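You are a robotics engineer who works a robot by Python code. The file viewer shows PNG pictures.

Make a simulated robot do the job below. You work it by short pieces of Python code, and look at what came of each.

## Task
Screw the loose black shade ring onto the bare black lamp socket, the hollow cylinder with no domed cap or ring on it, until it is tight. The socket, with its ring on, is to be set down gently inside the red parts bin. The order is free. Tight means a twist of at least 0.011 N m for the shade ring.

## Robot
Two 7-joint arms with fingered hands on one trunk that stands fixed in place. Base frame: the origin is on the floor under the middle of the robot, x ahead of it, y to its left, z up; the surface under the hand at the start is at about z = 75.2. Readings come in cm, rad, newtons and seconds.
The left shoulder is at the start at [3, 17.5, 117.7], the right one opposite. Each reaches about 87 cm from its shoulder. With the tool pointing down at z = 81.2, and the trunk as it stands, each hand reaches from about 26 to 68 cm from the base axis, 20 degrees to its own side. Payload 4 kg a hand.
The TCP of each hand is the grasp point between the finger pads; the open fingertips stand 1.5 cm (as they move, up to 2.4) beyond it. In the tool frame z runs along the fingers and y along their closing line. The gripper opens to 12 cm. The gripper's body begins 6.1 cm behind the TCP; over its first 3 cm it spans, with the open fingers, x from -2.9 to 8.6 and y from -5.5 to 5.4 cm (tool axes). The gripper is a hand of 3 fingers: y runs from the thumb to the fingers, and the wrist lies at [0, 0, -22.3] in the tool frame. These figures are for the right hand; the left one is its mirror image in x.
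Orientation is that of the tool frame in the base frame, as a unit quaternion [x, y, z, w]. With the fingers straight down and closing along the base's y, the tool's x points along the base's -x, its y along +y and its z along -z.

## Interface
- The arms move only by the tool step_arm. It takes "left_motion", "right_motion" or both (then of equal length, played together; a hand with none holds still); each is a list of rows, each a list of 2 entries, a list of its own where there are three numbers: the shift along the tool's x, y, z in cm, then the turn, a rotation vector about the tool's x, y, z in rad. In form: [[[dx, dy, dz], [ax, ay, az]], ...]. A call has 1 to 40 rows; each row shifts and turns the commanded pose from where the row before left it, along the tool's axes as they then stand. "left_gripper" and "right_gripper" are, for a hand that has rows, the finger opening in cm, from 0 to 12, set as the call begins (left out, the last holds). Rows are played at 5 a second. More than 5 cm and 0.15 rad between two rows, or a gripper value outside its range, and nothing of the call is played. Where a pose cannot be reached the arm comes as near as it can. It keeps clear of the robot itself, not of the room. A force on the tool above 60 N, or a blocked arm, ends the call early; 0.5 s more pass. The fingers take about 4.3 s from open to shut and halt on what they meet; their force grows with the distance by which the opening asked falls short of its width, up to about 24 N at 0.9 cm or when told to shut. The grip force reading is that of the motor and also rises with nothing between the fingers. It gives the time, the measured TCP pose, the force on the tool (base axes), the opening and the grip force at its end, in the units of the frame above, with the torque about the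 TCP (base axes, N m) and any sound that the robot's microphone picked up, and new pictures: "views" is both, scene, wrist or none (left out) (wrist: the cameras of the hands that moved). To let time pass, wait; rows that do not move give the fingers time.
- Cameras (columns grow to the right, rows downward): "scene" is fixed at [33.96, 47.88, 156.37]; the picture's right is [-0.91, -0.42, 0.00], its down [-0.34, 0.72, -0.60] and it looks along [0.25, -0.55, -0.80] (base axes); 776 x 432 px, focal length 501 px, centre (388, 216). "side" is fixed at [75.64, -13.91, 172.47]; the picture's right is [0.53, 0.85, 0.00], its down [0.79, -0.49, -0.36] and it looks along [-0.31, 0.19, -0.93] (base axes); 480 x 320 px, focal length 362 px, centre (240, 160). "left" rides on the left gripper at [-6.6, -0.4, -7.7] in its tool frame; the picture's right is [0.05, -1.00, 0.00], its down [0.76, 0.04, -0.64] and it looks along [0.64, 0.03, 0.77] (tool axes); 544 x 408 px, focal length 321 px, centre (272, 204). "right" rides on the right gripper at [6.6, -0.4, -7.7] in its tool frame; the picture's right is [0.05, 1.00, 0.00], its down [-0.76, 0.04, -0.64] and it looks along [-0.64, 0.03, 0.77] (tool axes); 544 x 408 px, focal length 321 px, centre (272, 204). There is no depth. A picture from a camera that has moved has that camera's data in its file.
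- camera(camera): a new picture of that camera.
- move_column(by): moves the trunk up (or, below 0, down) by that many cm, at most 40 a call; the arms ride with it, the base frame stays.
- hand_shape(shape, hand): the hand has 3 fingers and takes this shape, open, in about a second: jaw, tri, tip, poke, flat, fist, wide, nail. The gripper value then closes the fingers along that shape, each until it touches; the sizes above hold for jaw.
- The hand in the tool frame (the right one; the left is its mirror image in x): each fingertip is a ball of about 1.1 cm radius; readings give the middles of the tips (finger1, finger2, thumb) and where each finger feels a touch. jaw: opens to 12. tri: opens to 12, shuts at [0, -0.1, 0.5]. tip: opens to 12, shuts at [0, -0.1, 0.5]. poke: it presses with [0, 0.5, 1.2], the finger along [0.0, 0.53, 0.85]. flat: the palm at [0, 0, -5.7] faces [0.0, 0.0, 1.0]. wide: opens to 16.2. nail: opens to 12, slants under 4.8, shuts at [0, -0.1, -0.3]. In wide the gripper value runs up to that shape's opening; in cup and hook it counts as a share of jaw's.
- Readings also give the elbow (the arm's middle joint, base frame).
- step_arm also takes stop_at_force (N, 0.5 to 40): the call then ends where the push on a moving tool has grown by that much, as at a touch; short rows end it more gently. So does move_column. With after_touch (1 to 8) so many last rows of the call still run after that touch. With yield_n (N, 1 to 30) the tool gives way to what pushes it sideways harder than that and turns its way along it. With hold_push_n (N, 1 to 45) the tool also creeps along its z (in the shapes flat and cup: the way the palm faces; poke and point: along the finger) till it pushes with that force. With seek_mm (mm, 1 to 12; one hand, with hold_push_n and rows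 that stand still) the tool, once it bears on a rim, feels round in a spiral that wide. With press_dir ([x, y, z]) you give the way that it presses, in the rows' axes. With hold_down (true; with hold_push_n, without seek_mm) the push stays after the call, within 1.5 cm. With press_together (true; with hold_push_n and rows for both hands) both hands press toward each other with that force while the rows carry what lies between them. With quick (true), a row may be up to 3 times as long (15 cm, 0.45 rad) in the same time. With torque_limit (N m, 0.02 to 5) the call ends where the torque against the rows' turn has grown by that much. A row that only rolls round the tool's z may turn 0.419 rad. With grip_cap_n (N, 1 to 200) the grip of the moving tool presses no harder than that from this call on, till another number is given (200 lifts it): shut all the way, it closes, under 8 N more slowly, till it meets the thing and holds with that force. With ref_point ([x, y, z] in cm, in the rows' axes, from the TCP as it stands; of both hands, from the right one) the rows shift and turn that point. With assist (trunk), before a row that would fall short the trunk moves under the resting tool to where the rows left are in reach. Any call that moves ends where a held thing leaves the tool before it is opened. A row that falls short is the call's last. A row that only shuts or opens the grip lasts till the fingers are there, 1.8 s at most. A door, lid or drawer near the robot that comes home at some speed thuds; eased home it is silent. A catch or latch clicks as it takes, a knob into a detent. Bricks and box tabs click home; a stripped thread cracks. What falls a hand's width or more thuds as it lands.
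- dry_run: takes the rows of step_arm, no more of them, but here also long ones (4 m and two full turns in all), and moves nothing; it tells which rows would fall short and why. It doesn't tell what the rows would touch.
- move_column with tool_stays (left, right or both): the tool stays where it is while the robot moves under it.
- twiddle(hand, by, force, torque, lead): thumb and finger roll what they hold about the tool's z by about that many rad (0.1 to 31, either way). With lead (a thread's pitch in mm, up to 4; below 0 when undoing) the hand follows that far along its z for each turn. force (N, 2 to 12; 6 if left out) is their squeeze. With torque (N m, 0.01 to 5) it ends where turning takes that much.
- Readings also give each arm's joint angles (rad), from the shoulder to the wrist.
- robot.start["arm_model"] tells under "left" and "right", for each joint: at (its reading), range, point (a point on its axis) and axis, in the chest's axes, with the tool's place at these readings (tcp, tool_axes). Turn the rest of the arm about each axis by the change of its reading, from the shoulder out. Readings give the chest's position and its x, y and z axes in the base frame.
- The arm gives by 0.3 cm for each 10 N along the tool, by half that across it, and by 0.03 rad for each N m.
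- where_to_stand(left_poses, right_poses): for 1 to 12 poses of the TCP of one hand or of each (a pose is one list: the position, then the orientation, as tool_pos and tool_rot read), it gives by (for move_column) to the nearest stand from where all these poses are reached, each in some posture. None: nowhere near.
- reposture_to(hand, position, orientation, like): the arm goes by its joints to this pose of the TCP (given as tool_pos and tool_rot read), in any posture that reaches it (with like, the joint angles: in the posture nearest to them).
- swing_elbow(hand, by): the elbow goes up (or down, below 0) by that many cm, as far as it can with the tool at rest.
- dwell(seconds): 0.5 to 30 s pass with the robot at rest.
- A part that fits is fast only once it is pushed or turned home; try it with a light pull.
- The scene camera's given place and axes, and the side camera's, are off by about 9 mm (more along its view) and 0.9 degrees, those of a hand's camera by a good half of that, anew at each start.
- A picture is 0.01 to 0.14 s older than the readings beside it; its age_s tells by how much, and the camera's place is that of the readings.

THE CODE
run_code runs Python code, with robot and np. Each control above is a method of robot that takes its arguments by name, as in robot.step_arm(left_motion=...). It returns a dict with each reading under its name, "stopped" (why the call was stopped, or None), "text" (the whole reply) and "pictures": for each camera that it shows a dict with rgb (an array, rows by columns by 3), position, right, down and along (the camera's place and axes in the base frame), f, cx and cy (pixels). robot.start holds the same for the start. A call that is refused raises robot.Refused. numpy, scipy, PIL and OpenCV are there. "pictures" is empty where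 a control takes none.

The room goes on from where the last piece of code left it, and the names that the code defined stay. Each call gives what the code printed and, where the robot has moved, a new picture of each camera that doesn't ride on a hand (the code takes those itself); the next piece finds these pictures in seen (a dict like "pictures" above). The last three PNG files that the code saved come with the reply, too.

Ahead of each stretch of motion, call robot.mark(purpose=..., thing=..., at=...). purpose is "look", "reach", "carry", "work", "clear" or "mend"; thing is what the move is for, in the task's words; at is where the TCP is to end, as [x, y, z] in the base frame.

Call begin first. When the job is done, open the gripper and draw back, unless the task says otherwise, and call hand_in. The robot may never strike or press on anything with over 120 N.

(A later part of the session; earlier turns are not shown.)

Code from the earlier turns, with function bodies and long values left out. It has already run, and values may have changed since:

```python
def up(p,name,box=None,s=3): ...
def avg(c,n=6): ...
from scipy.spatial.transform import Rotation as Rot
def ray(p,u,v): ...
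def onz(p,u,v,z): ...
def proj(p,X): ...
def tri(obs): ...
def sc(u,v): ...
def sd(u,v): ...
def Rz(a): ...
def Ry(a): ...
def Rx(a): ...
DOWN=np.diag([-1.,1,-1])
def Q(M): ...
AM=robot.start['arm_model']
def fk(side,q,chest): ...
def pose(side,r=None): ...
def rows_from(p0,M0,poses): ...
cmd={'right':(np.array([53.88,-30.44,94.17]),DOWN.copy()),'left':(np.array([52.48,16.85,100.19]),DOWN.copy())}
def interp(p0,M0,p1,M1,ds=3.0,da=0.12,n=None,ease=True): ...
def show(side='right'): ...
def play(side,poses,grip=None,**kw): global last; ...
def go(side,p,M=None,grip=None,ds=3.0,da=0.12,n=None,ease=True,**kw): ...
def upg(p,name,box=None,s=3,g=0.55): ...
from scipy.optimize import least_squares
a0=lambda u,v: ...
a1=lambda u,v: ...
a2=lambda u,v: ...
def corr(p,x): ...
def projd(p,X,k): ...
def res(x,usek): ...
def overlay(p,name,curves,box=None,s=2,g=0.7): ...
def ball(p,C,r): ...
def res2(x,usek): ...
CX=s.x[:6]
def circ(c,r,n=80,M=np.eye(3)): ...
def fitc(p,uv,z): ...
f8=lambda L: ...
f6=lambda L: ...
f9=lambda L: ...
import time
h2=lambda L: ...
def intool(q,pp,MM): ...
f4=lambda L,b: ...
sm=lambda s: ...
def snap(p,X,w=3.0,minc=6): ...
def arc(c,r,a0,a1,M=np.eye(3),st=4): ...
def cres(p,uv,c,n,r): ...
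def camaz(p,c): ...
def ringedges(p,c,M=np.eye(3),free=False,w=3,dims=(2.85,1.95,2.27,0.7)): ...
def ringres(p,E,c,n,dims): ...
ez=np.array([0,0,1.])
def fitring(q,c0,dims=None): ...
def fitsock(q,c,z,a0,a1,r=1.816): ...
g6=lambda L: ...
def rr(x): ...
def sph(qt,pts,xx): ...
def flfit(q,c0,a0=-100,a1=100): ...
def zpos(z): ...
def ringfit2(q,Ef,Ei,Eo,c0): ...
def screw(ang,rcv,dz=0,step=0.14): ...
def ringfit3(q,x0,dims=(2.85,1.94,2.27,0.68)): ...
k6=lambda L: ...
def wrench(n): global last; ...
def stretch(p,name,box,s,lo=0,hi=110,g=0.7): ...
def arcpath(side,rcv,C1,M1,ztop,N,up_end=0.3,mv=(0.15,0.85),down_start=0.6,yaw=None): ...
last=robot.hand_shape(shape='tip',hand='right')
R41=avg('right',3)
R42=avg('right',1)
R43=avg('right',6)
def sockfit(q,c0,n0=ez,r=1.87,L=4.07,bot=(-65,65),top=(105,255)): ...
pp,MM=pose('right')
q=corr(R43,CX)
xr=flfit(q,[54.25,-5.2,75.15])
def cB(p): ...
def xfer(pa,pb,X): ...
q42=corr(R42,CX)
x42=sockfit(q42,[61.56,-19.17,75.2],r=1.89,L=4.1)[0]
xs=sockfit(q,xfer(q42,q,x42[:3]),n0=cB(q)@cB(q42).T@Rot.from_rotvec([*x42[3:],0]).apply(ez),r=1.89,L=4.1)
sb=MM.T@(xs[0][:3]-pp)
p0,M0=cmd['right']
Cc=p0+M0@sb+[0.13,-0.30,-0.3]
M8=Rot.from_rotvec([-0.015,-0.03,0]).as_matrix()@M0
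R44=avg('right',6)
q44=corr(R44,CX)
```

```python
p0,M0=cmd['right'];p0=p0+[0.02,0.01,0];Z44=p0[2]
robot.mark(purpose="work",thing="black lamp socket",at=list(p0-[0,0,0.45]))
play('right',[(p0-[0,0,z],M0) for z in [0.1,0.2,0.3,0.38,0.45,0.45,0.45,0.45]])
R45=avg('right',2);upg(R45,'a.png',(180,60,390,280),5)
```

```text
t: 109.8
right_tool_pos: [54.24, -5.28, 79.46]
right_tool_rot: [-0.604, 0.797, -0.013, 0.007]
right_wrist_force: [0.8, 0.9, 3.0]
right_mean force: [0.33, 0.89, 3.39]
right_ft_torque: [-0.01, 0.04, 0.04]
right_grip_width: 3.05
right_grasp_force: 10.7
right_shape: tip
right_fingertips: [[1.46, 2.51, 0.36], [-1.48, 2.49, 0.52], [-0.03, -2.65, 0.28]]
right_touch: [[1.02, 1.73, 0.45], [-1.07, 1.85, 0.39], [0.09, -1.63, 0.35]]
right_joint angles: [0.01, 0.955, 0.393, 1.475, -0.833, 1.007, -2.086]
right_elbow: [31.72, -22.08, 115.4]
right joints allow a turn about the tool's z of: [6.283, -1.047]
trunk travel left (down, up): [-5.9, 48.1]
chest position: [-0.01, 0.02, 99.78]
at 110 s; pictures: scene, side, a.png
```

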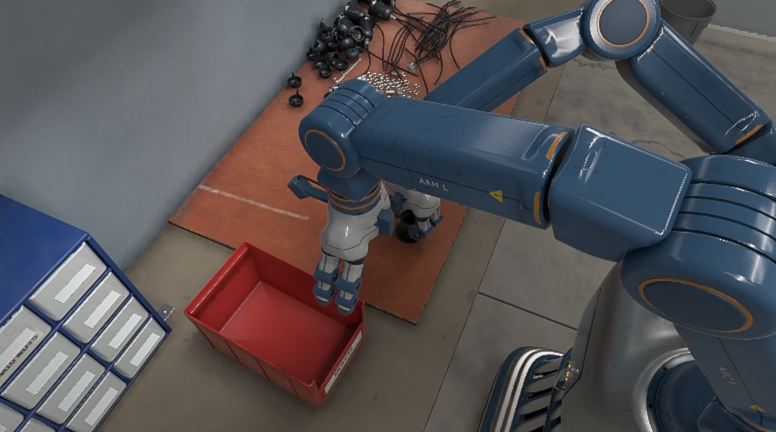

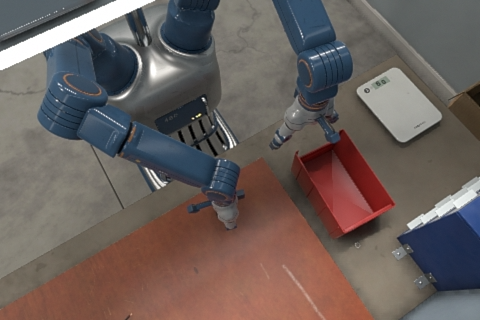

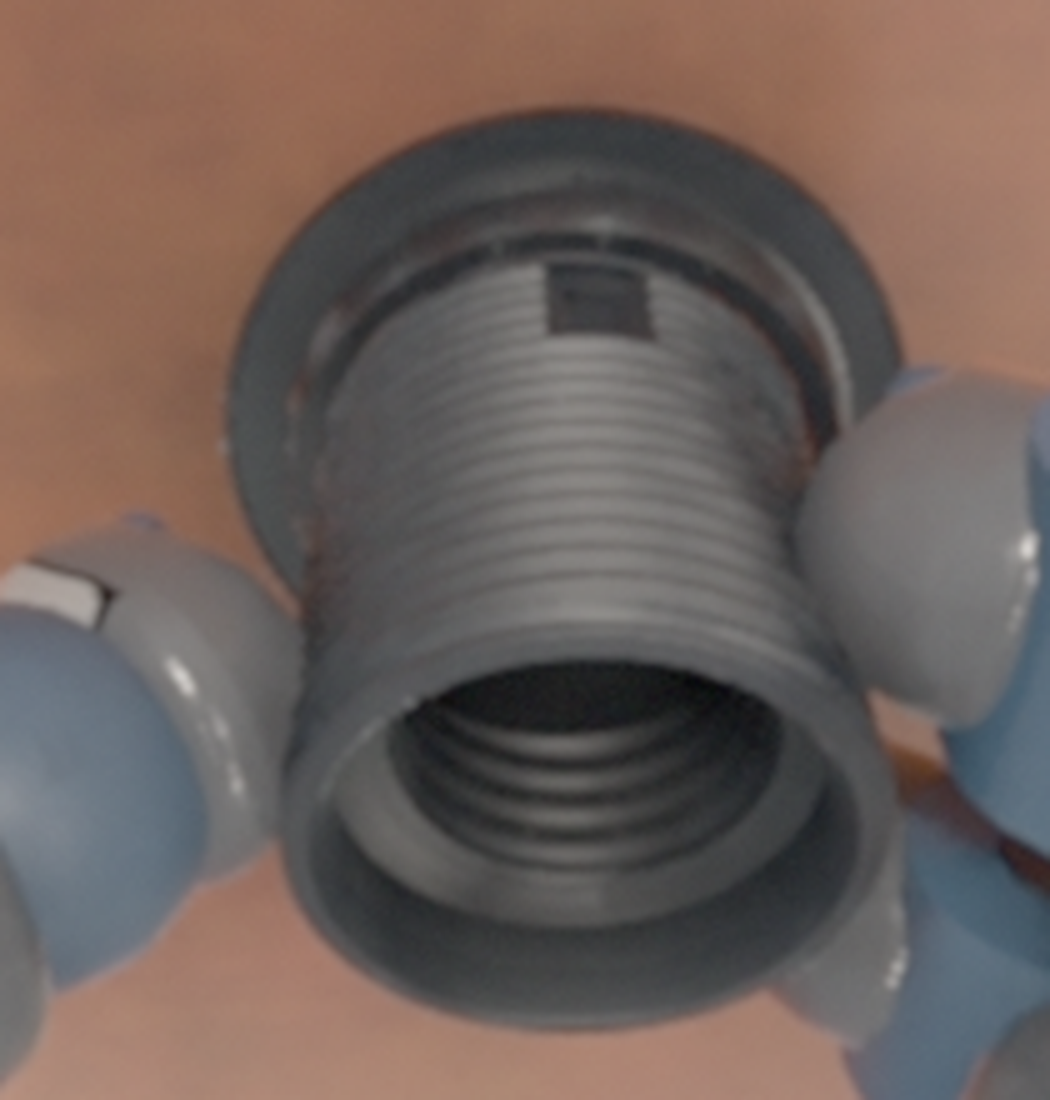

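```python
R45=avg('right',8);q45=corr(R45,CX)
g5=lambda L:np.array([(180+u_/5,60+v_/5) for u_,v_ in L])
def sockfit2(q,Eb,Et,Ei,c0,r=1.89,L=4.1,ri=1.68):
    def rr(x):
        n=Rot.from_rotvec([x[3],x[4],0]).apply(ez);c=x[:3]
        return np.r_[cres(q,Eb,c,n,r),cres(q,Et,c+L*n,n,r),cres(q,Ei,c+L*n,n,ri)]
    s=least_squares(rr,[*c0,0,0]);return s.x,np.std(s.fun)
print(sockfit2(q45,g5([(350,375),(400,318),(470,278),(530,262),(660,268),(730,312),(785,380)]),g5([(280,810),(300,895),(380,980),(480,1022),(575,1034),(690,1018),(770,985)]),g5([(420,700),(500,667),(590,657),(690,670),(780,712)]),[54.1,-5.3,75.8]),flfit(q45,xr[0]))
print(sockfit2(q44,g5([(345,385),(395,325),(465,285),(530,268),(650,273),(725,318),(778,385)]),g5([(278,800),(298,890),(378,978),(480,1020),(570,1031),(690,1015),(770,980)]),g5([(420,670),(500,635),(590,623),(690,640),(780,688)]),[54.1,-5.3,75.8]),flfit(q44,xr[0]))
```

```text
(array([54.077, -5.356, 75.708, -0.071, -0.009]), np.float64(0.018351757533271774)) (array([54.099, -5.222, 75.068]), np.float64(0.009298819264324243), 90)
(array([54.118, -5.348, 76.043, -0.016, -0.025]), np.float64(0.016366801133788557)) (array([54.169, -5.254, 75.118]), np.float64(0.007304292941084198), 93)
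at 110 s; pictures: none, as the robot has not moved
```

```python
p0,M0=cmd['right'];Cc=p0+M0@sb
M9=Rx(0.045)@M0
play('right',[(Cc+[0,0,0.2]-M0@sb,M0),(Cc+[0.02,0.1,0.33]-M9@sb,M9),(Cc+[0.02,0.1,0.33]-M9@sb,M9)])
R46=avg('right',6);upg(R46,'a.png',(180,60,390,280),5);q46=corr(R46,CX)
print(sockfit(q46,xfer(q45,q46,np.array([54.077,-5.356,75.708])),r=1.89,L=4.1,bot=(-50,50)),flfit(q46,xr[0]))
```

```text
t: 110.8
right_tool_pos: [54.46, -5.31, 79.69]
right_tool_rot: [-0.603, 0.797, 0.004, 0.022]
right_wrist_force: [-0.1, 1.3, -0.9]
right_ft_torque: [-0.02, 0.0, -0.05]
right_grip_width: 2.93
right_grasp_force: 6.9
right_shape: tip
right_fingertips: [[1.44, 2.46, 0.47], [-1.48, 2.57, 0.55], [-0.03, -2.65, 0.28]]
right_touch: [[1.04, 1.83, 0.55], [-1.03, 1.86, 0.52], [-0.04, -1.6, 0.37]]
right_joint angles: [0.044, 0.941, 0.415, 1.489, -0.813, 0.981, -2.11]
right_elbow: [32.06, -23.16, 115.62]
right joints allow a turn about the tool's z of: [6.283, -1.047]
trunk travel left (down, up): [-5.9, 48.1]
chest position: [0.01, 0.02, 99.78]
(array([54.325, -5.185, 75.939,  0.028, -0.038]), np.float64(0.0043), [27, 43]) (array([54.247, -5.184, 75.113]), np.float64(0.00875723946046578), 93)
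at 111 s; pictures: scene, side, a.png
```

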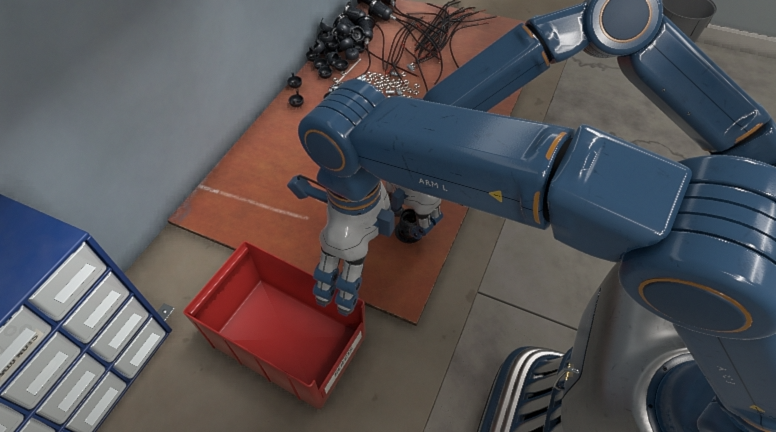

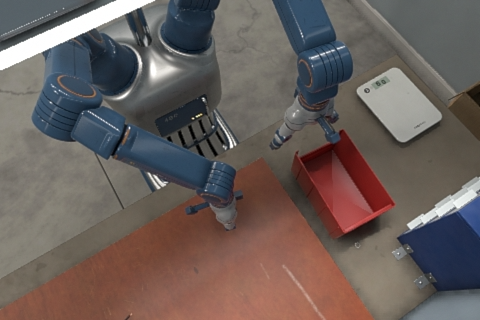

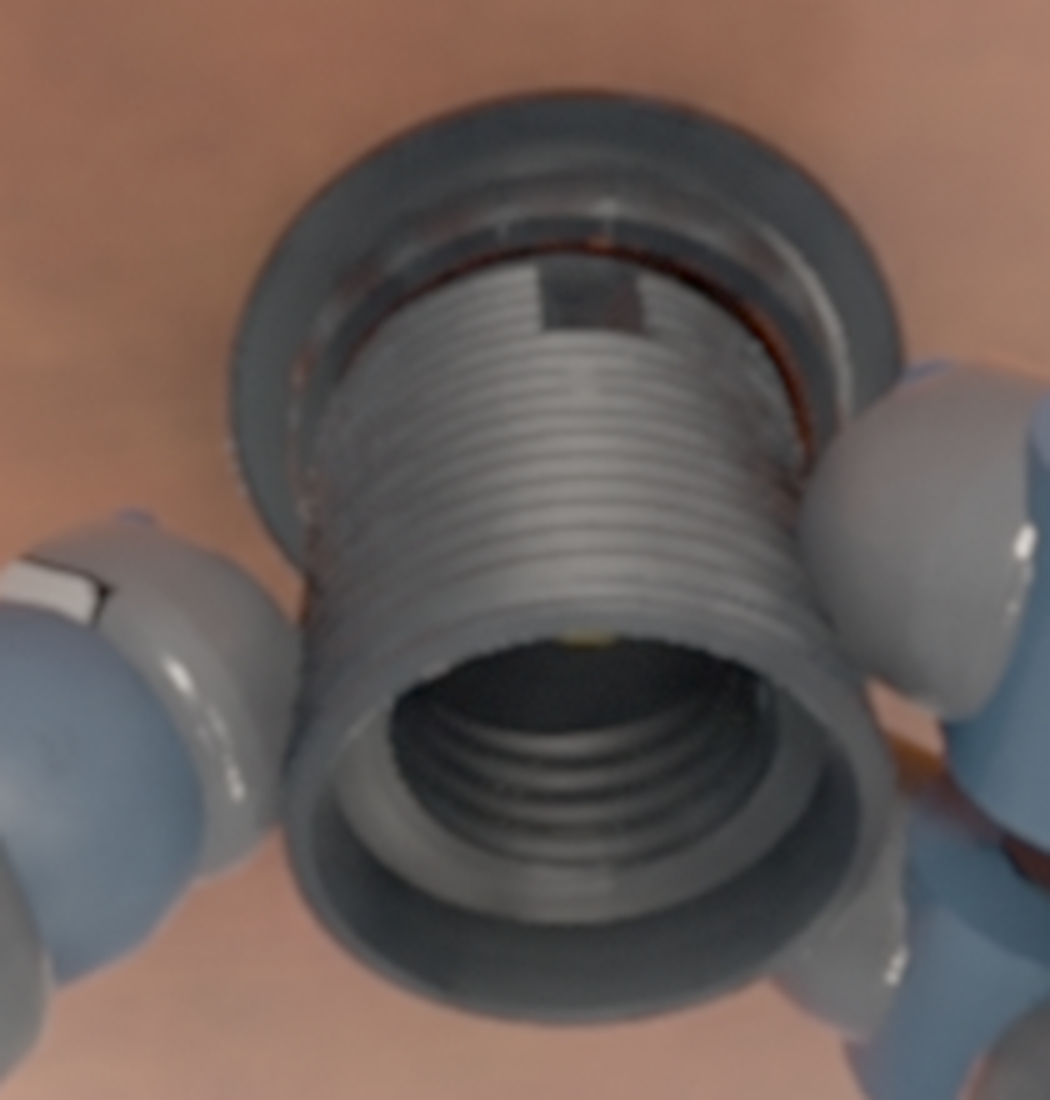

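```python
p0,M0=cmd['right'];p0=p0+[-0.05,0.06,0]
play('right',[(p0-[0,0,z],M0) for z in [0.0,0.1,0.2,0.3,0.38,0.38,0.38,0.38]])
R47=avg('right',4);upg(R47,'a.png',(180,60,390,280),5);q47=corr(R47,CX)
print(xfer(q46,q47,np.array([54.325,-5.185,75.939])),flfit(q47,xr[0]))
```

```text
t: 112.5
right_tool_pos: [54.34, -5.11, 79.35]
right_tool_rot: [-0.604, 0.797, 0.004, 0.024]
right_wrist_force: [1.3, -1.6, 2.8]
right_mean force: [0.07, -0.55, 3.3]
right_ft_torque: [0.05, -0.01, 0.01]
right_grip_width: 3.02
right_grasp_force: 9.7
right_shape: tip
right_fingertips: [[1.44, 2.46, 0.47], [-1.51, 2.53, 0.52], [-0.03, -2.65, 0.28]]
right_touch: [[1.01, 1.8, 0.47], [-1.06, 1.79, 0.54], [-0.02, -1.57, 0.27]]
right_joint angles: [0.042, 0.946, 0.412, 1.491, -0.817, 0.972, -2.105]
right_elbow: [32.14, -23.08, 115.04]
right joints allow a turn about the tool's z of: [6.283, -1.047]
trunk travel left (down, up): [-5.9, 48.1]
chest position: [-0.02, 0.02, 99.78]
[54.255 -5.165 75.635] (array([54.232, -5.141, 75.076]), np.float64(0.009147947887824297), 91)
at 113 s; pictures: scene, side, a.png
```

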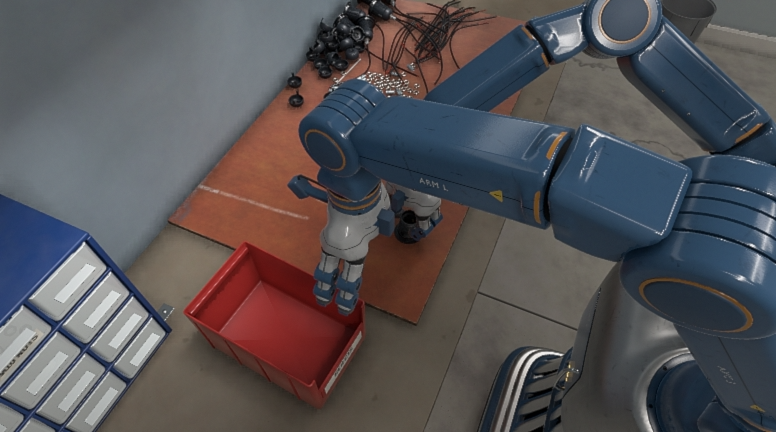

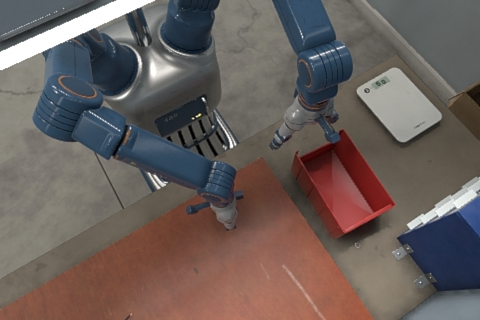

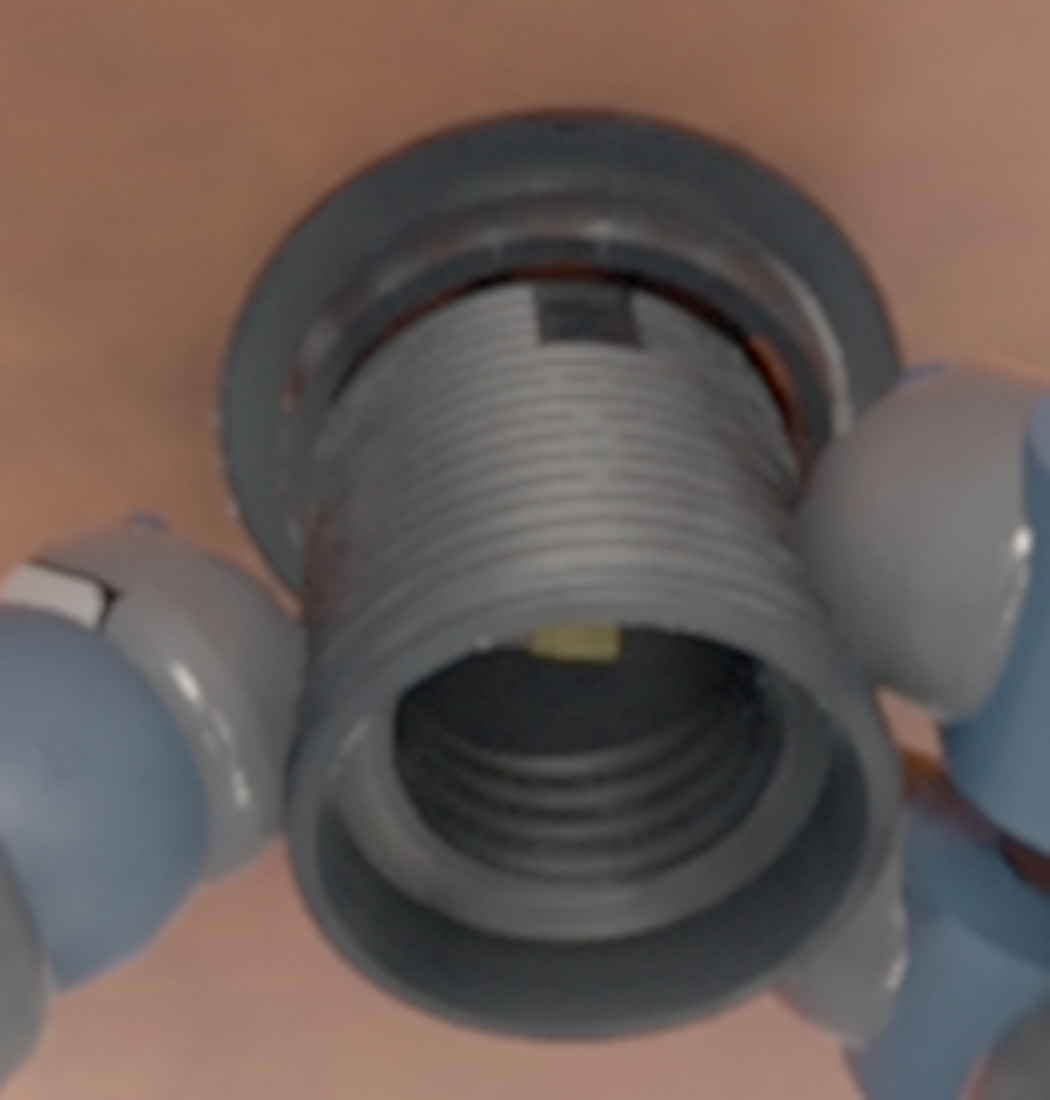

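```python
p0,M0=cmd['right'];d=np.array([-0.025,-0.07,0])
poses=[(p0+[0,0,0.12],M0),(p0+d+[0,0,0.2],M0),(p0+d+[0,0,0.2],M0)]+[(p0+d+[0,0,z],M0) for z in [0.14,0.08,0.02]]
sv=cmd['right'];cmd['right']=poses[-1]
poses+=screw(0.4,sb,dz=-0.02,step=0.1);poses+=[poses[-1]]*3
cmd['right']=sv
play('right',poses)
R48=avg('right',4);upg(R48,'a.png',(180,60,390,280),5);q48=corr(R48,CX)
print(xfer(q46,q48,np.array([54.325,-5.185,75.939])),flfit(q48,xr[0]))
```

```text
t: 115.4
right_tool_pos: [54.22, -5.36, 79.25]
right_tool_rot: [-0.437, 0.899, 0.001, 0.021]
right_wrist_force: [0.0, -0.1, -0.1]
right_mean force: [0.07, -0.07, -0.01]
right_ft_torque: [-0.04, 0.01, 0.02]
right_grip_width: 3.12
right_grasp_force: 7.1
right_shape: tip
right_fingertips: [[1.46, 2.52, 0.4], [-1.48, 2.61, 0.4], [-0.03, -2.65, 0.28]]
right_touch: [[0.93, 1.8, 0.38], [-1.02, 1.78, 0.41], [-0.03, -1.65, 0.24]]
right_joint angles: [-0.014, 0.927, 0.325, 1.503, -0.761, 0.937, -1.738]
right_elbow: [31.49, -21.96, 116.54]
right joints allow a turn about the tool's z of: [5.934, -1.396]
trunk travel left (down, up): [-5.9, 48.1]
chest position: [0.01, 0.02, 99.78]
[54.024 -5.239 75.542] (array([54.049, -5.231, 75.13 ]), np.float64(0.011069213130154453), 91)
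at 115 s; pictures: scene, side, a.png
```

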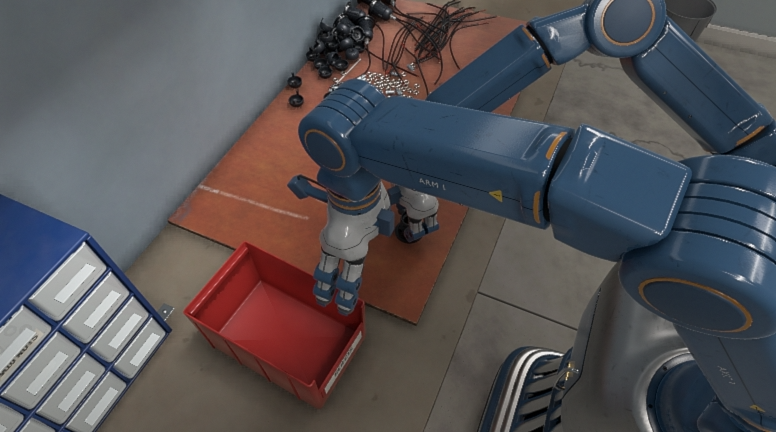

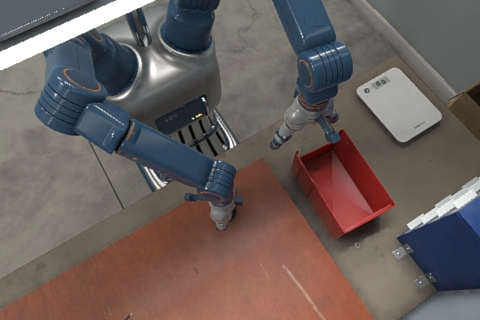

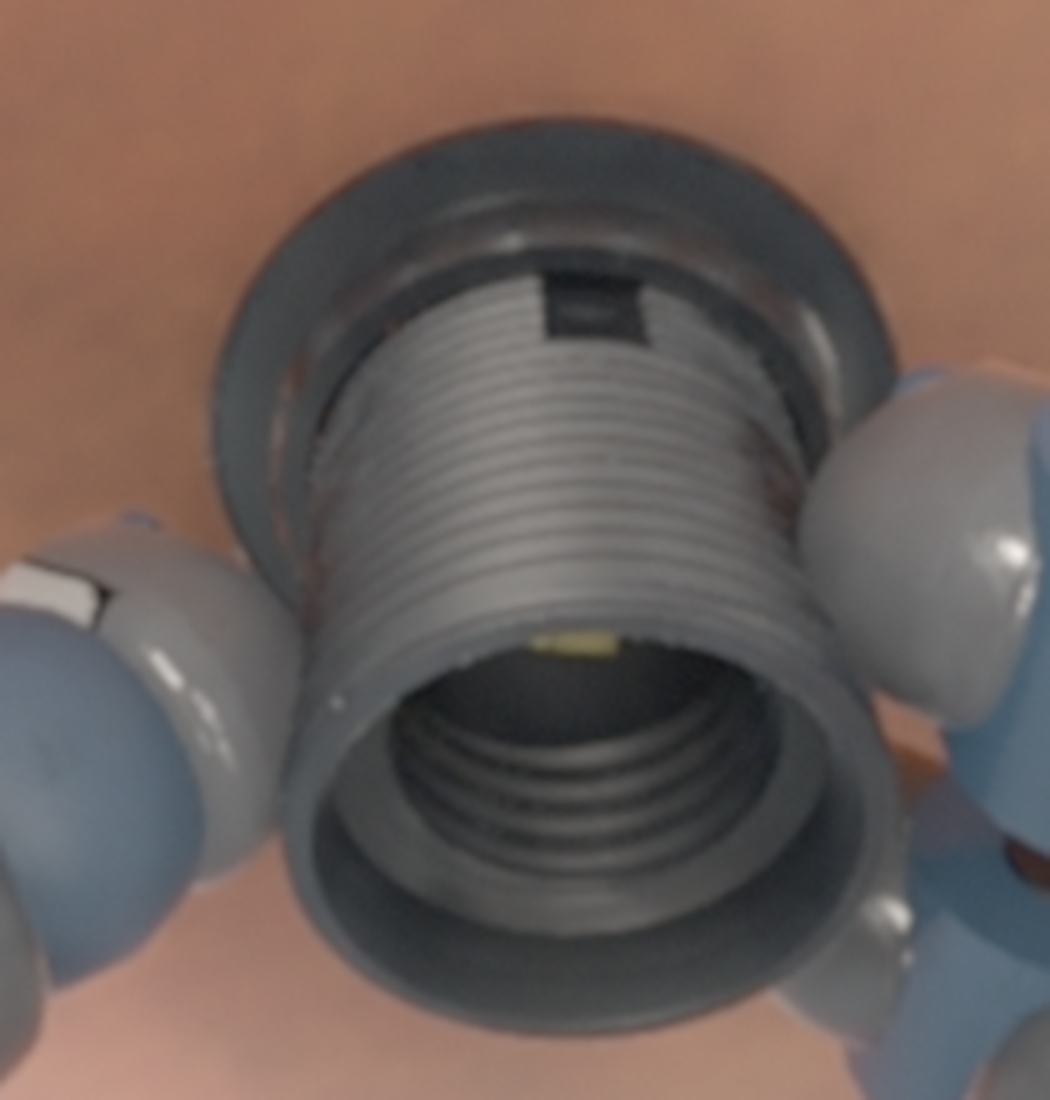

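```python
sb=pose('right')[1].T@(np.array([54.03,-5.235,75.54])-pose('right')[0]);print(sb)
sb=np.array([-0.08,0.28,3.65])
poses=screw(1.2,sb,dz=-0.25);poses+=[poses[-1]]*3
play('right',poses)
R49=avg('right',4);upg(R49,'a.png',(180,60,390,280),5);q49=corr(R49,CX)
print(xfer(q46,q49,np.array([54.325,-5.185,75.939])),flfit(q49,xr[0]))
```

```text
[0.162 0.288 3.702]
t: 117.8
right_tool_pos: [53.8, -5.29, 78.91]
right_tool_rot: [0.147, 0.989, -0.011, 0.016]
right_wrist_force: [0.3, 0.0, 0.4]
right_mean force: [0.21, 0.07, -0.26]
right_ft_torque: [0.01, 0.02, 0.02]
right_grip_width: 3.13
right_grasp_force: 7.1
right_shape: tip
right_fingertips: [[1.46, 2.52, 0.4], [-1.48, 2.61, 0.4], [-0.03, -2.65, 0.28]]
right_touch: [[1.01, 1.81, 0.4], [-1.21, 1.85, 0.36], [-0.02, -1.6, 0.3]]
right_joint angles: [-0.197, 0.918, 0.075, 1.496, -0.572, 0.885, -0.632]
right_elbow: [30.76, -17.59, 118.39]
right joints allow a turn about the tool's z of: [4.712, -2.618]
trunk travel left (down, up): [-5.9, 48.1]
chest position: [0.01, 0.02, 99.81]
[54.043 -5.088 75.267] (array([54.081, -5.069, 75.16 ]), np.float64(0.009797946122313675), 87)
at 118 s; pictures: scene, side, a.png
```

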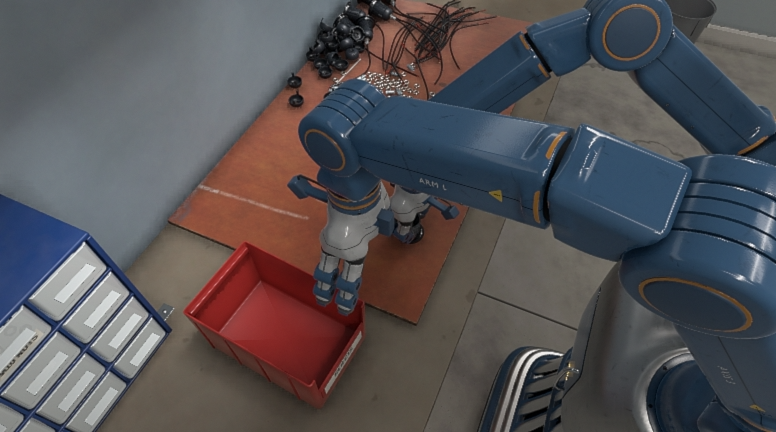

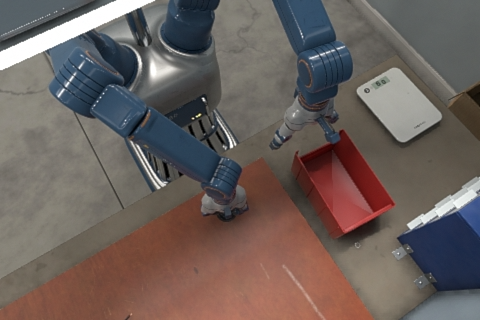

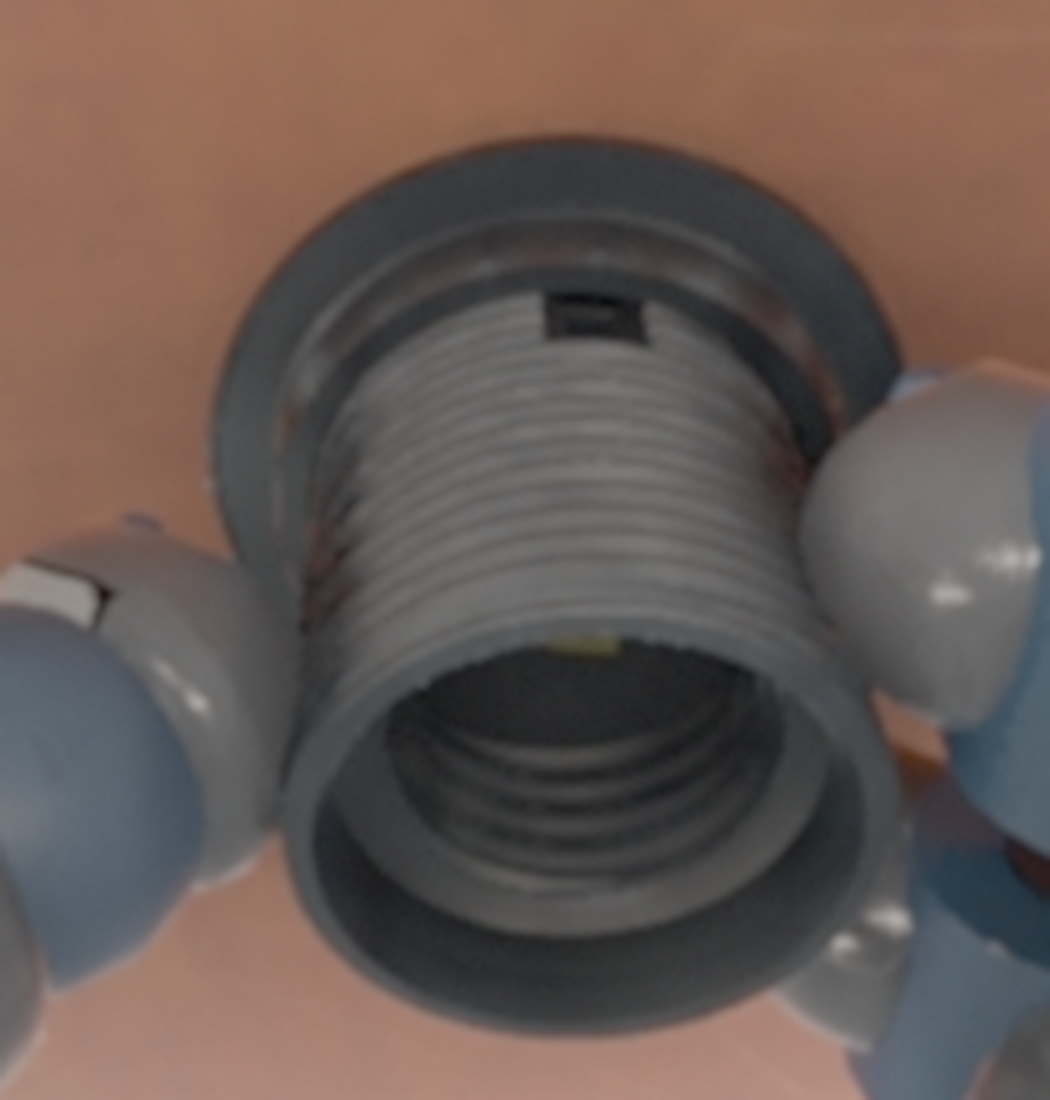

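```python
def ik(side,p,M,q0,chest):
    lo,hi=np.array(AM[side]['range']).T
    def f(q):
        P_,R_,_=fk(side,q,chest);return np.r_[(P_-p),30*Rot.from_matrix(M.T@R_).as_rotvec(),0.3*(q-q0)]
    s=least_squares(f,np.clip(q0,lo+1e-3,hi-1e-3),bounds=(lo,hi));return s.x,np.linalg.norm(s.fun[:6])
def track(side,poses,q0):
    q=np.array(q0,float);ch=np.array(last['chest position'])
    for p,M in poses: q,e=ik(side,p,M,q,ch)
    return q,round(e,2)
HP=np.array([47.,-3.5,99.])
cmd['left']=(np.array([52.48,16.85,100.19]),DOWN.copy())
for ar in [-45,-20,0,20,45]:
    MR=Rx(np.pi/2)@Rz(np.radians(ar))@DOWN
    print('R',ar,track('right',interp(*cmd['right'],HP,MR,n=10),last['right_joint angles']),'thumb',-MR[:,1])
for al in [-75,-30,0,30,55,75]:
    MLf=Rx(-np.pi/2)@Rz(np.radians(al))@DOWN
    print('L',al,track('left',interp(*cmd['left'],HP+[0,3.2,0],MLf,n=10),last['left_joint angles']),'thumb',-MLf[:,1],'cam',-MLf[:,0])
for al in [0,30,60]:
    print('L at ring',al,track('left',interp(*cmd['left'],[54.1,-5.1,79.5],Rz(np.radians(al))@DOWN,n=10),last['left_joint angles']))
```

```text
R -45 (array([ 0.869,  0.93 ,  0.981,  1.828,  0.623,  0.924, -1.311]), np.float64(0.0)) thumb [-0.707 -0.    -0.707]
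R -20 (array([ 0.953,  1.055,  1.148,  1.828,  0.405,  0.848, -1.575]), np.float64(0.0)) thumb [-0.342 -0.    -0.94 ]
R 0 (array([ 0.999,  1.166,  1.269,  1.828,  0.205,  0.81 , -1.76 ]), np.float64(0.0)) thumb [-0. -0. -1.]
R 20 (array([ 1.03 ,  1.279,  1.378,  1.828, -0.003,  0.797, -1.937]), np.float64(0.0)) thumb [ 0.342 -0.    -0.94 ]
R 45 (array([ 1.049,  1.419,  1.502,  1.828, -0.254,  0.817, -2.164]), np.float64(0.0)) thumb [ 0.707 -0.    -0.707]
L -75 (array([ 0.451,  0.728,  0.461,  1.852,  1.081,  1.113, -0.579]), np.float64(0.0)) thumb [-0.966 -0.     0.259] cam [ 0.259 -0.     0.966]
L -30 (array([0.36 , 0.703, 0.339, 1.852, 1.142, 1.175, 0.173]), np.float64(0.0)) thumb [-0.5   -0.     0.866] cam [ 0.866 -0.     0.5  ]
L 0 (array([0.295, 0.69 , 0.253, 1.852, 1.181, 1.219, 0.676]), np.float64(0.0)) thumb [-0. -0.  1.] cam [ 1. -0. -0.]
L 30 (array([0.226, 0.681, 0.163, 1.852, 1.22 , 1.263, 1.182]), np.float64(0.0)) thumb [ 0.5   -0.     0.866] cam [ 0.866  0.    -0.5  ]
L 55 (array([0.166, 0.677, 0.085, 1.852, 1.251, 1.301, 1.604]), np.float64(0.0)) thumb [ 0.819 -0.     0.574] cam [ 0.574  0.    -0.819]
L 75 (array([0.117, 0.675, 0.021, 1.852, 1.276, 1.333, 1.943]), np.float64(0.0)) thumb [ 0.966 -0.     0.259] cam [ 0.259  0.    -0.966]
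L at ring 0 (array([-0.52 ,  1.084, -0.203,  1.261, -0.172,  0.955,  2.092]), np.float64(0.0))
L at ring 30 (array([-0.579,  1.098, -0.308,  1.261, -0.056,  0.948,  2.545]), np.float64(0.0))
L at ring 60 (array([-0.637,  1.117, -0.414,  1.261,  0.064,  0.948,  2.996]), np.float64(0.0))
at 118 s; pictures: none, as the robot has not moved
```

```python
def play2(pr,pl,gr=None,gl=None,**kw):
    global last
    a={'right_motion':rows_from(*cmd['right'],pr),'left_motion':rows_from(*cmd['left'],pl)}
    if kw.pop('dry',False): print(robot.dry_run(**a)['text']);return
    if gr is not None: a['right_gripper']=gr
    if gl is not None: a['left_gripper']=gl
    last=robot.step_arm(**a,**kw)
    cmd['right']=(np.asarray(pr[-1][0],float),pr[-1][1]);cmd['left']=(np.asarray(pl[-1][0],float),pl[-1][1]);print(last['text'])
p0,M0=cmd['right']
MR=Rx(np.pi/2)@Rz(np.radians(-28))@M0
HE=np.array([47.,0.2,99.]);pR=HE-MR@sb
MLf=Rx(-np.pi/2)@Rz(np.radians(-30))@DOWN
pLf=HE-MLf@np.array([0,0.25,-0.5]);pL=pLf+[0,3.5,0]
pr=[(p0+[0,0,z],M0) for z in [0.3,0.9]]
pr+=[(p+(1-sm(i/20))*np.array([0,0,1.0])*min(i,4)*0.8,M) for i,(p,M) in enumerate(interp(p0+[0,0,0.9],M0,pR,MR,n=20),1)]
pl=interp(*cmd['left'],pL,MLf,n=22)
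play2(pr,pl,dry=True)
robot.mark(purpose="carry",thing="black lamp socket",at=list(pR))
last=robot.hand_shape(shape='tip',hand='left')
play2(pr,pl,gl=6.0)
R50=avg('right',3);upg(R50,'a.png',None,2);L50=avg('left',3);upg(L50,'b.png',None,2)
```

```text
every row is in reach
left fingertips at the last pose, as now bent (base frame): [[51.6, 2.7, 93.8], [49.0, 2.7, 92.3], [43.2, 2.9, 105.4]]
right fingertips at the last pose, as now bent (base frame): [[47.5, -3.0, 101.9], [49.7, -3.1, 99.8], [45.0, -3.2, 97.2]]
t: 123.4
left_tool_pos: [46.78, 3.32, 99.15]
left_tool_rot: [0.185, 0.683, -0.682, 0.184]
left_wrist_force: [-0.3, 0.3, 0.8]
left_ft_torque: [-0.01, 0.01, 0.01]
left_grip_width: 6.05
left_grasp_force: 0.0
left_shape: tip
left_fingertips: [[-1.5, 4.08, 0.49], [1.48, 4.12, 0.52], [0.06, -4.22, 0.24]]
left_joint angles: [0.398, 0.665, 0.293, 1.84, 1.101, 1.262, 0.19]
left_elbow: [24.63, 33.29, 119.81]
right_tool_pos: [46.72, -3.45, 99.14]
right_tool_rot: [0.279, 0.664, 0.643, -0.263]
right_wrist_force: [-0.6, 0.7, 0.1]
right_ft_torque: [-0.01, 0.03, 0.01]
right_grip_width: 3.07
right_grasp_force: 7.2
right_shape: tip
right_fingertips: [[1.47, 2.43, 0.44], [-1.48, 2.61, 0.4], [-0.03, -2.65, 0.28]]
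right_touch: [[0.96, 1.79, 0.44], [-1.11, 1.84, 0.34], [0.03, -1.72, 0.26]]
right_joint angles: [0.826, 0.846, 0.906, 1.85, 0.703, 0.941, -1.36]
right_elbow: [23.01, -40.72, 112.91]
left joints allow a turn about the tool's z of: [4.887, -2.793]
right joints allow a turn about the tool's z of: [4.712, -2.967]
trunk travel left (down, up): [-5.9, 48.1]
chest position: [0.0, 0.02, 99.81]
chest axes: [[1.0, 0.0, -0.0004], [0.0, 1.0, 0.0], [0.0004, 0.0, 1.0]]
at 123 s; pictures: scene, side, a.png, b.png
```

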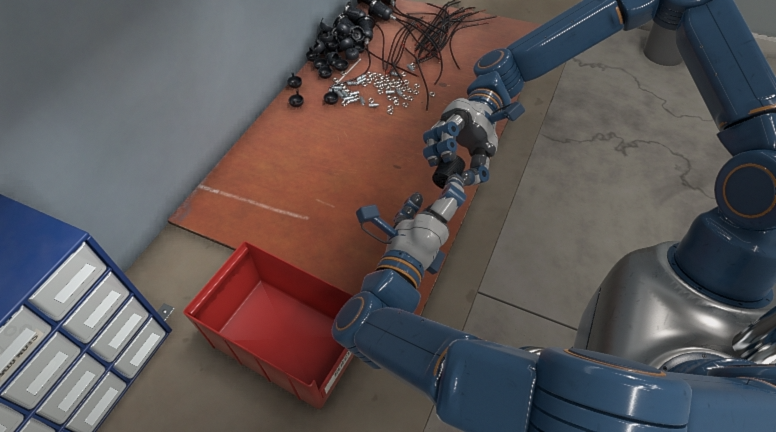

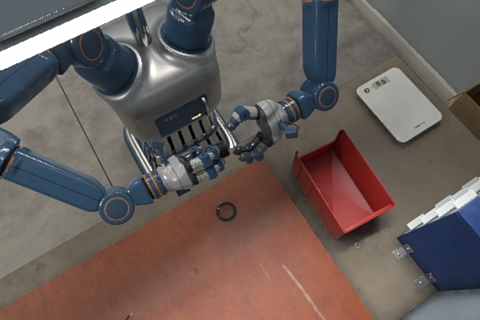

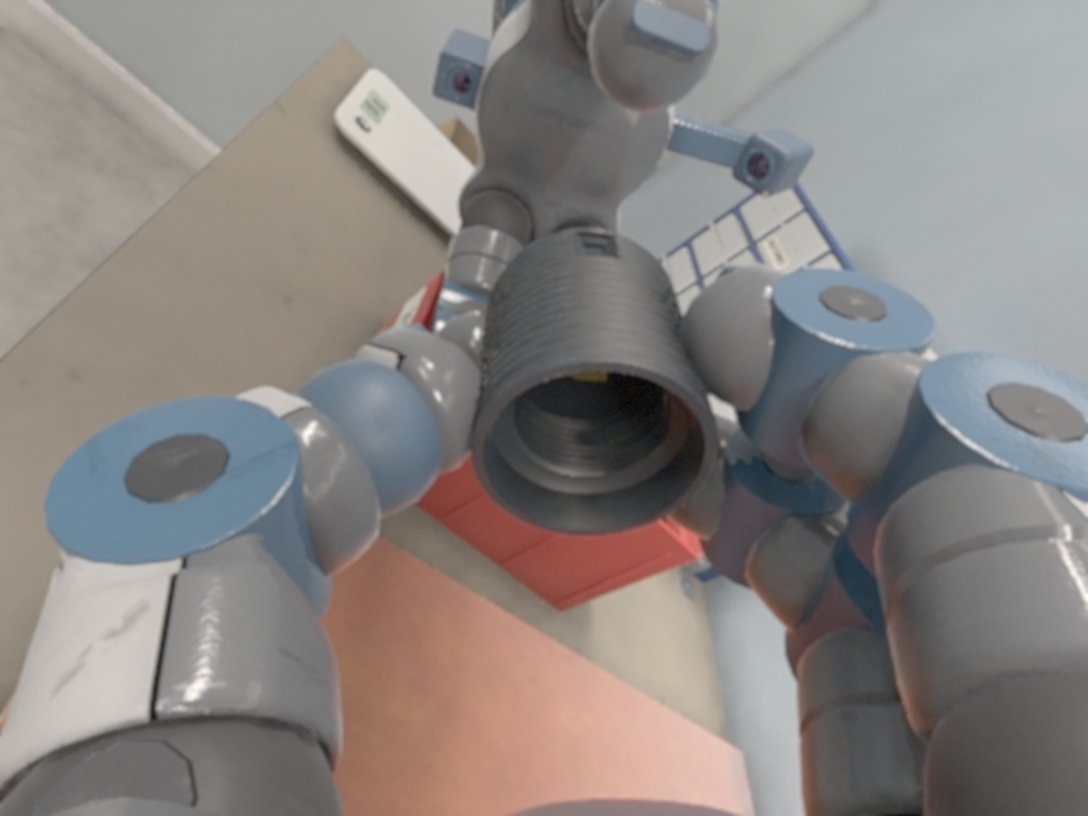

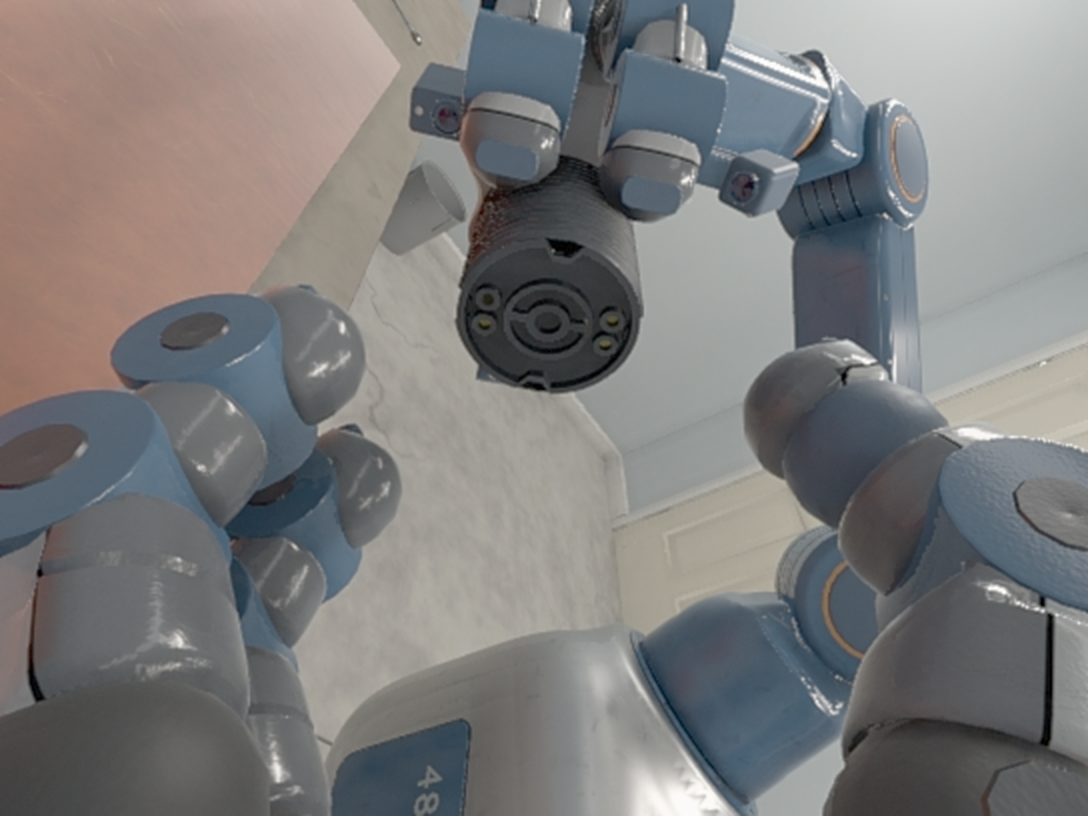

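```python
pl_,Ml_=pose('left');pr_,Mr_=pose('right')
tipsL=[pl_+Ml_@np.array(t) for t in last['left_fingertips']]
silL=[[(367,358),(358,322),(330,296),(357,395),(322,424)],[(402,485),(394,455),(372,436),(393,522),(362,548)],[(743,412),(752,378),(785,353),(752,450),(778,476)]]
endc=pr_+Mr_@sb;nS=Mr_@(M0.T@ez)
endpts=np.array(h2([(456,320),(470,362),(510,387),(560,394),(600,381),(632,350),(643,310)]))
def resL(x):
    q=corr(L50,x);r=list(x[:3]/0.3)+list(x[3:6]/0.007)+[(x[6]-1.1)/0.03,(x[7]-1.18)/0.03]+list(x[8:11]/0.2)
    for i in range(3):
        for u_,v_ in silL[i]:
            o,d=ray(q,u_/2,v_/2);w=tipsL[i]-o;r.append((np.linalg.norm(w-d*(w@d))-x[6+(i==2)])/0.08)
    return np.r_[r,cres(q,endpts,endc+x[8:11],nS,1.89)/0.03]
s=least_squares(resL,np.r_[np.zeros(6),1.1,1.18,0,0,0]);print(s.x,s.cost);CL=s.x[:6]
print('socket end in left tool: kinematic',Ml_.T@(endc-pl_),'seen',Ml_.T@(endc+s.x[8:11]-pl_),'axis',Ml_.T@nS)
```

```text
[-0.263 -0.437 -0.253  0.004 -0.     0.007  1.111  1.18  -0.028 -0.178
 -0.068] 5.897258190758816
socket end in left tool: kinematic [-0.203  0.113  3.12 ] seen [-0.145  0.157  3.297] axis [-0.001  0.004  1.   ]
at 123 s; pictures: none, as the robot has not moved
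```

```python
pG=cmd['left'][0]+MLf@np.array([-0.15,-0.08,3.8])
robot.mark(purpose="reach",thing="black lamp socket",at=list(pG))
go('left',pG,MLf,n=6,grip=4.8)
play('left',[(pG,MLf)]*4,grip=2.0,grip_cap_n=10)
L51=avg('left',1);upg(L51,'b.png',None,2)
```

```text
t: 125.1
left_tool_pos: [47.01, -0.42, 99.3]
left_tool_rot: [0.185, 0.684, -0.681, 0.184]
left_wrist_force: [0.3, 0.5, 1.0]
left_ft_torque: [-0.01, -0.01, 0.02]
left_grip_width: 4.68
left_grasp_force: 0.0
left_shape: tip
left_fingertips: [[-1.5, 3.45, 0.51], [1.43, 3.43, 0.5], [0.05, -3.54, 0.32]]
left_joint angles: [0.342, 0.688, 0.325, 1.857, 1.154, 1.182, 0.173]
left_elbow: [25.56, 32.05, 119.49]
left joints allow a turn about the tool's z of: [4.887, -2.793]
trunk travel left (down, up): [-5.9, 48.1]
chest position: [0.0, 0.02, 99.81]
t: 126.5
left_tool_pos: [47.04, -0.47, 99.26]
left_tool_rot: [0.184, 0.684, -0.682, 0.183]
left_wrist_force: [1.0, -1.7, -0.3]
left_mean force: [0.0, -0.66, 0.07]
left_ft_torque: [0.02, -0.03, 0.05]
left_grip_width: 2.89
left_grasp_force: 7.2
left_shape: tip
left_fingertips: [[-1.54, 2.49, 0.55], [1.61, 2.49, 0.56], [0.0, -2.6, 0.35]]
left_touch: [[-1.04, 1.69, 0.49], [1.01, 1.8, 0.44], [0.06, -1.56, 0.31]]
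left_joint angles: [0.34, 0.689, 0.325, 1.857, 1.154, 1.18, 0.173]
left_elbow: [25.56, 32.05, 119.49]
left joints allow a turn about the tool's z of: [4.887, -2.793]
trunk travel left (down, up): [-5.9, 48.1]
chest position: [0.0, 0.02, 99.81]
at 127 s; pictures: scene, side, b.png
```

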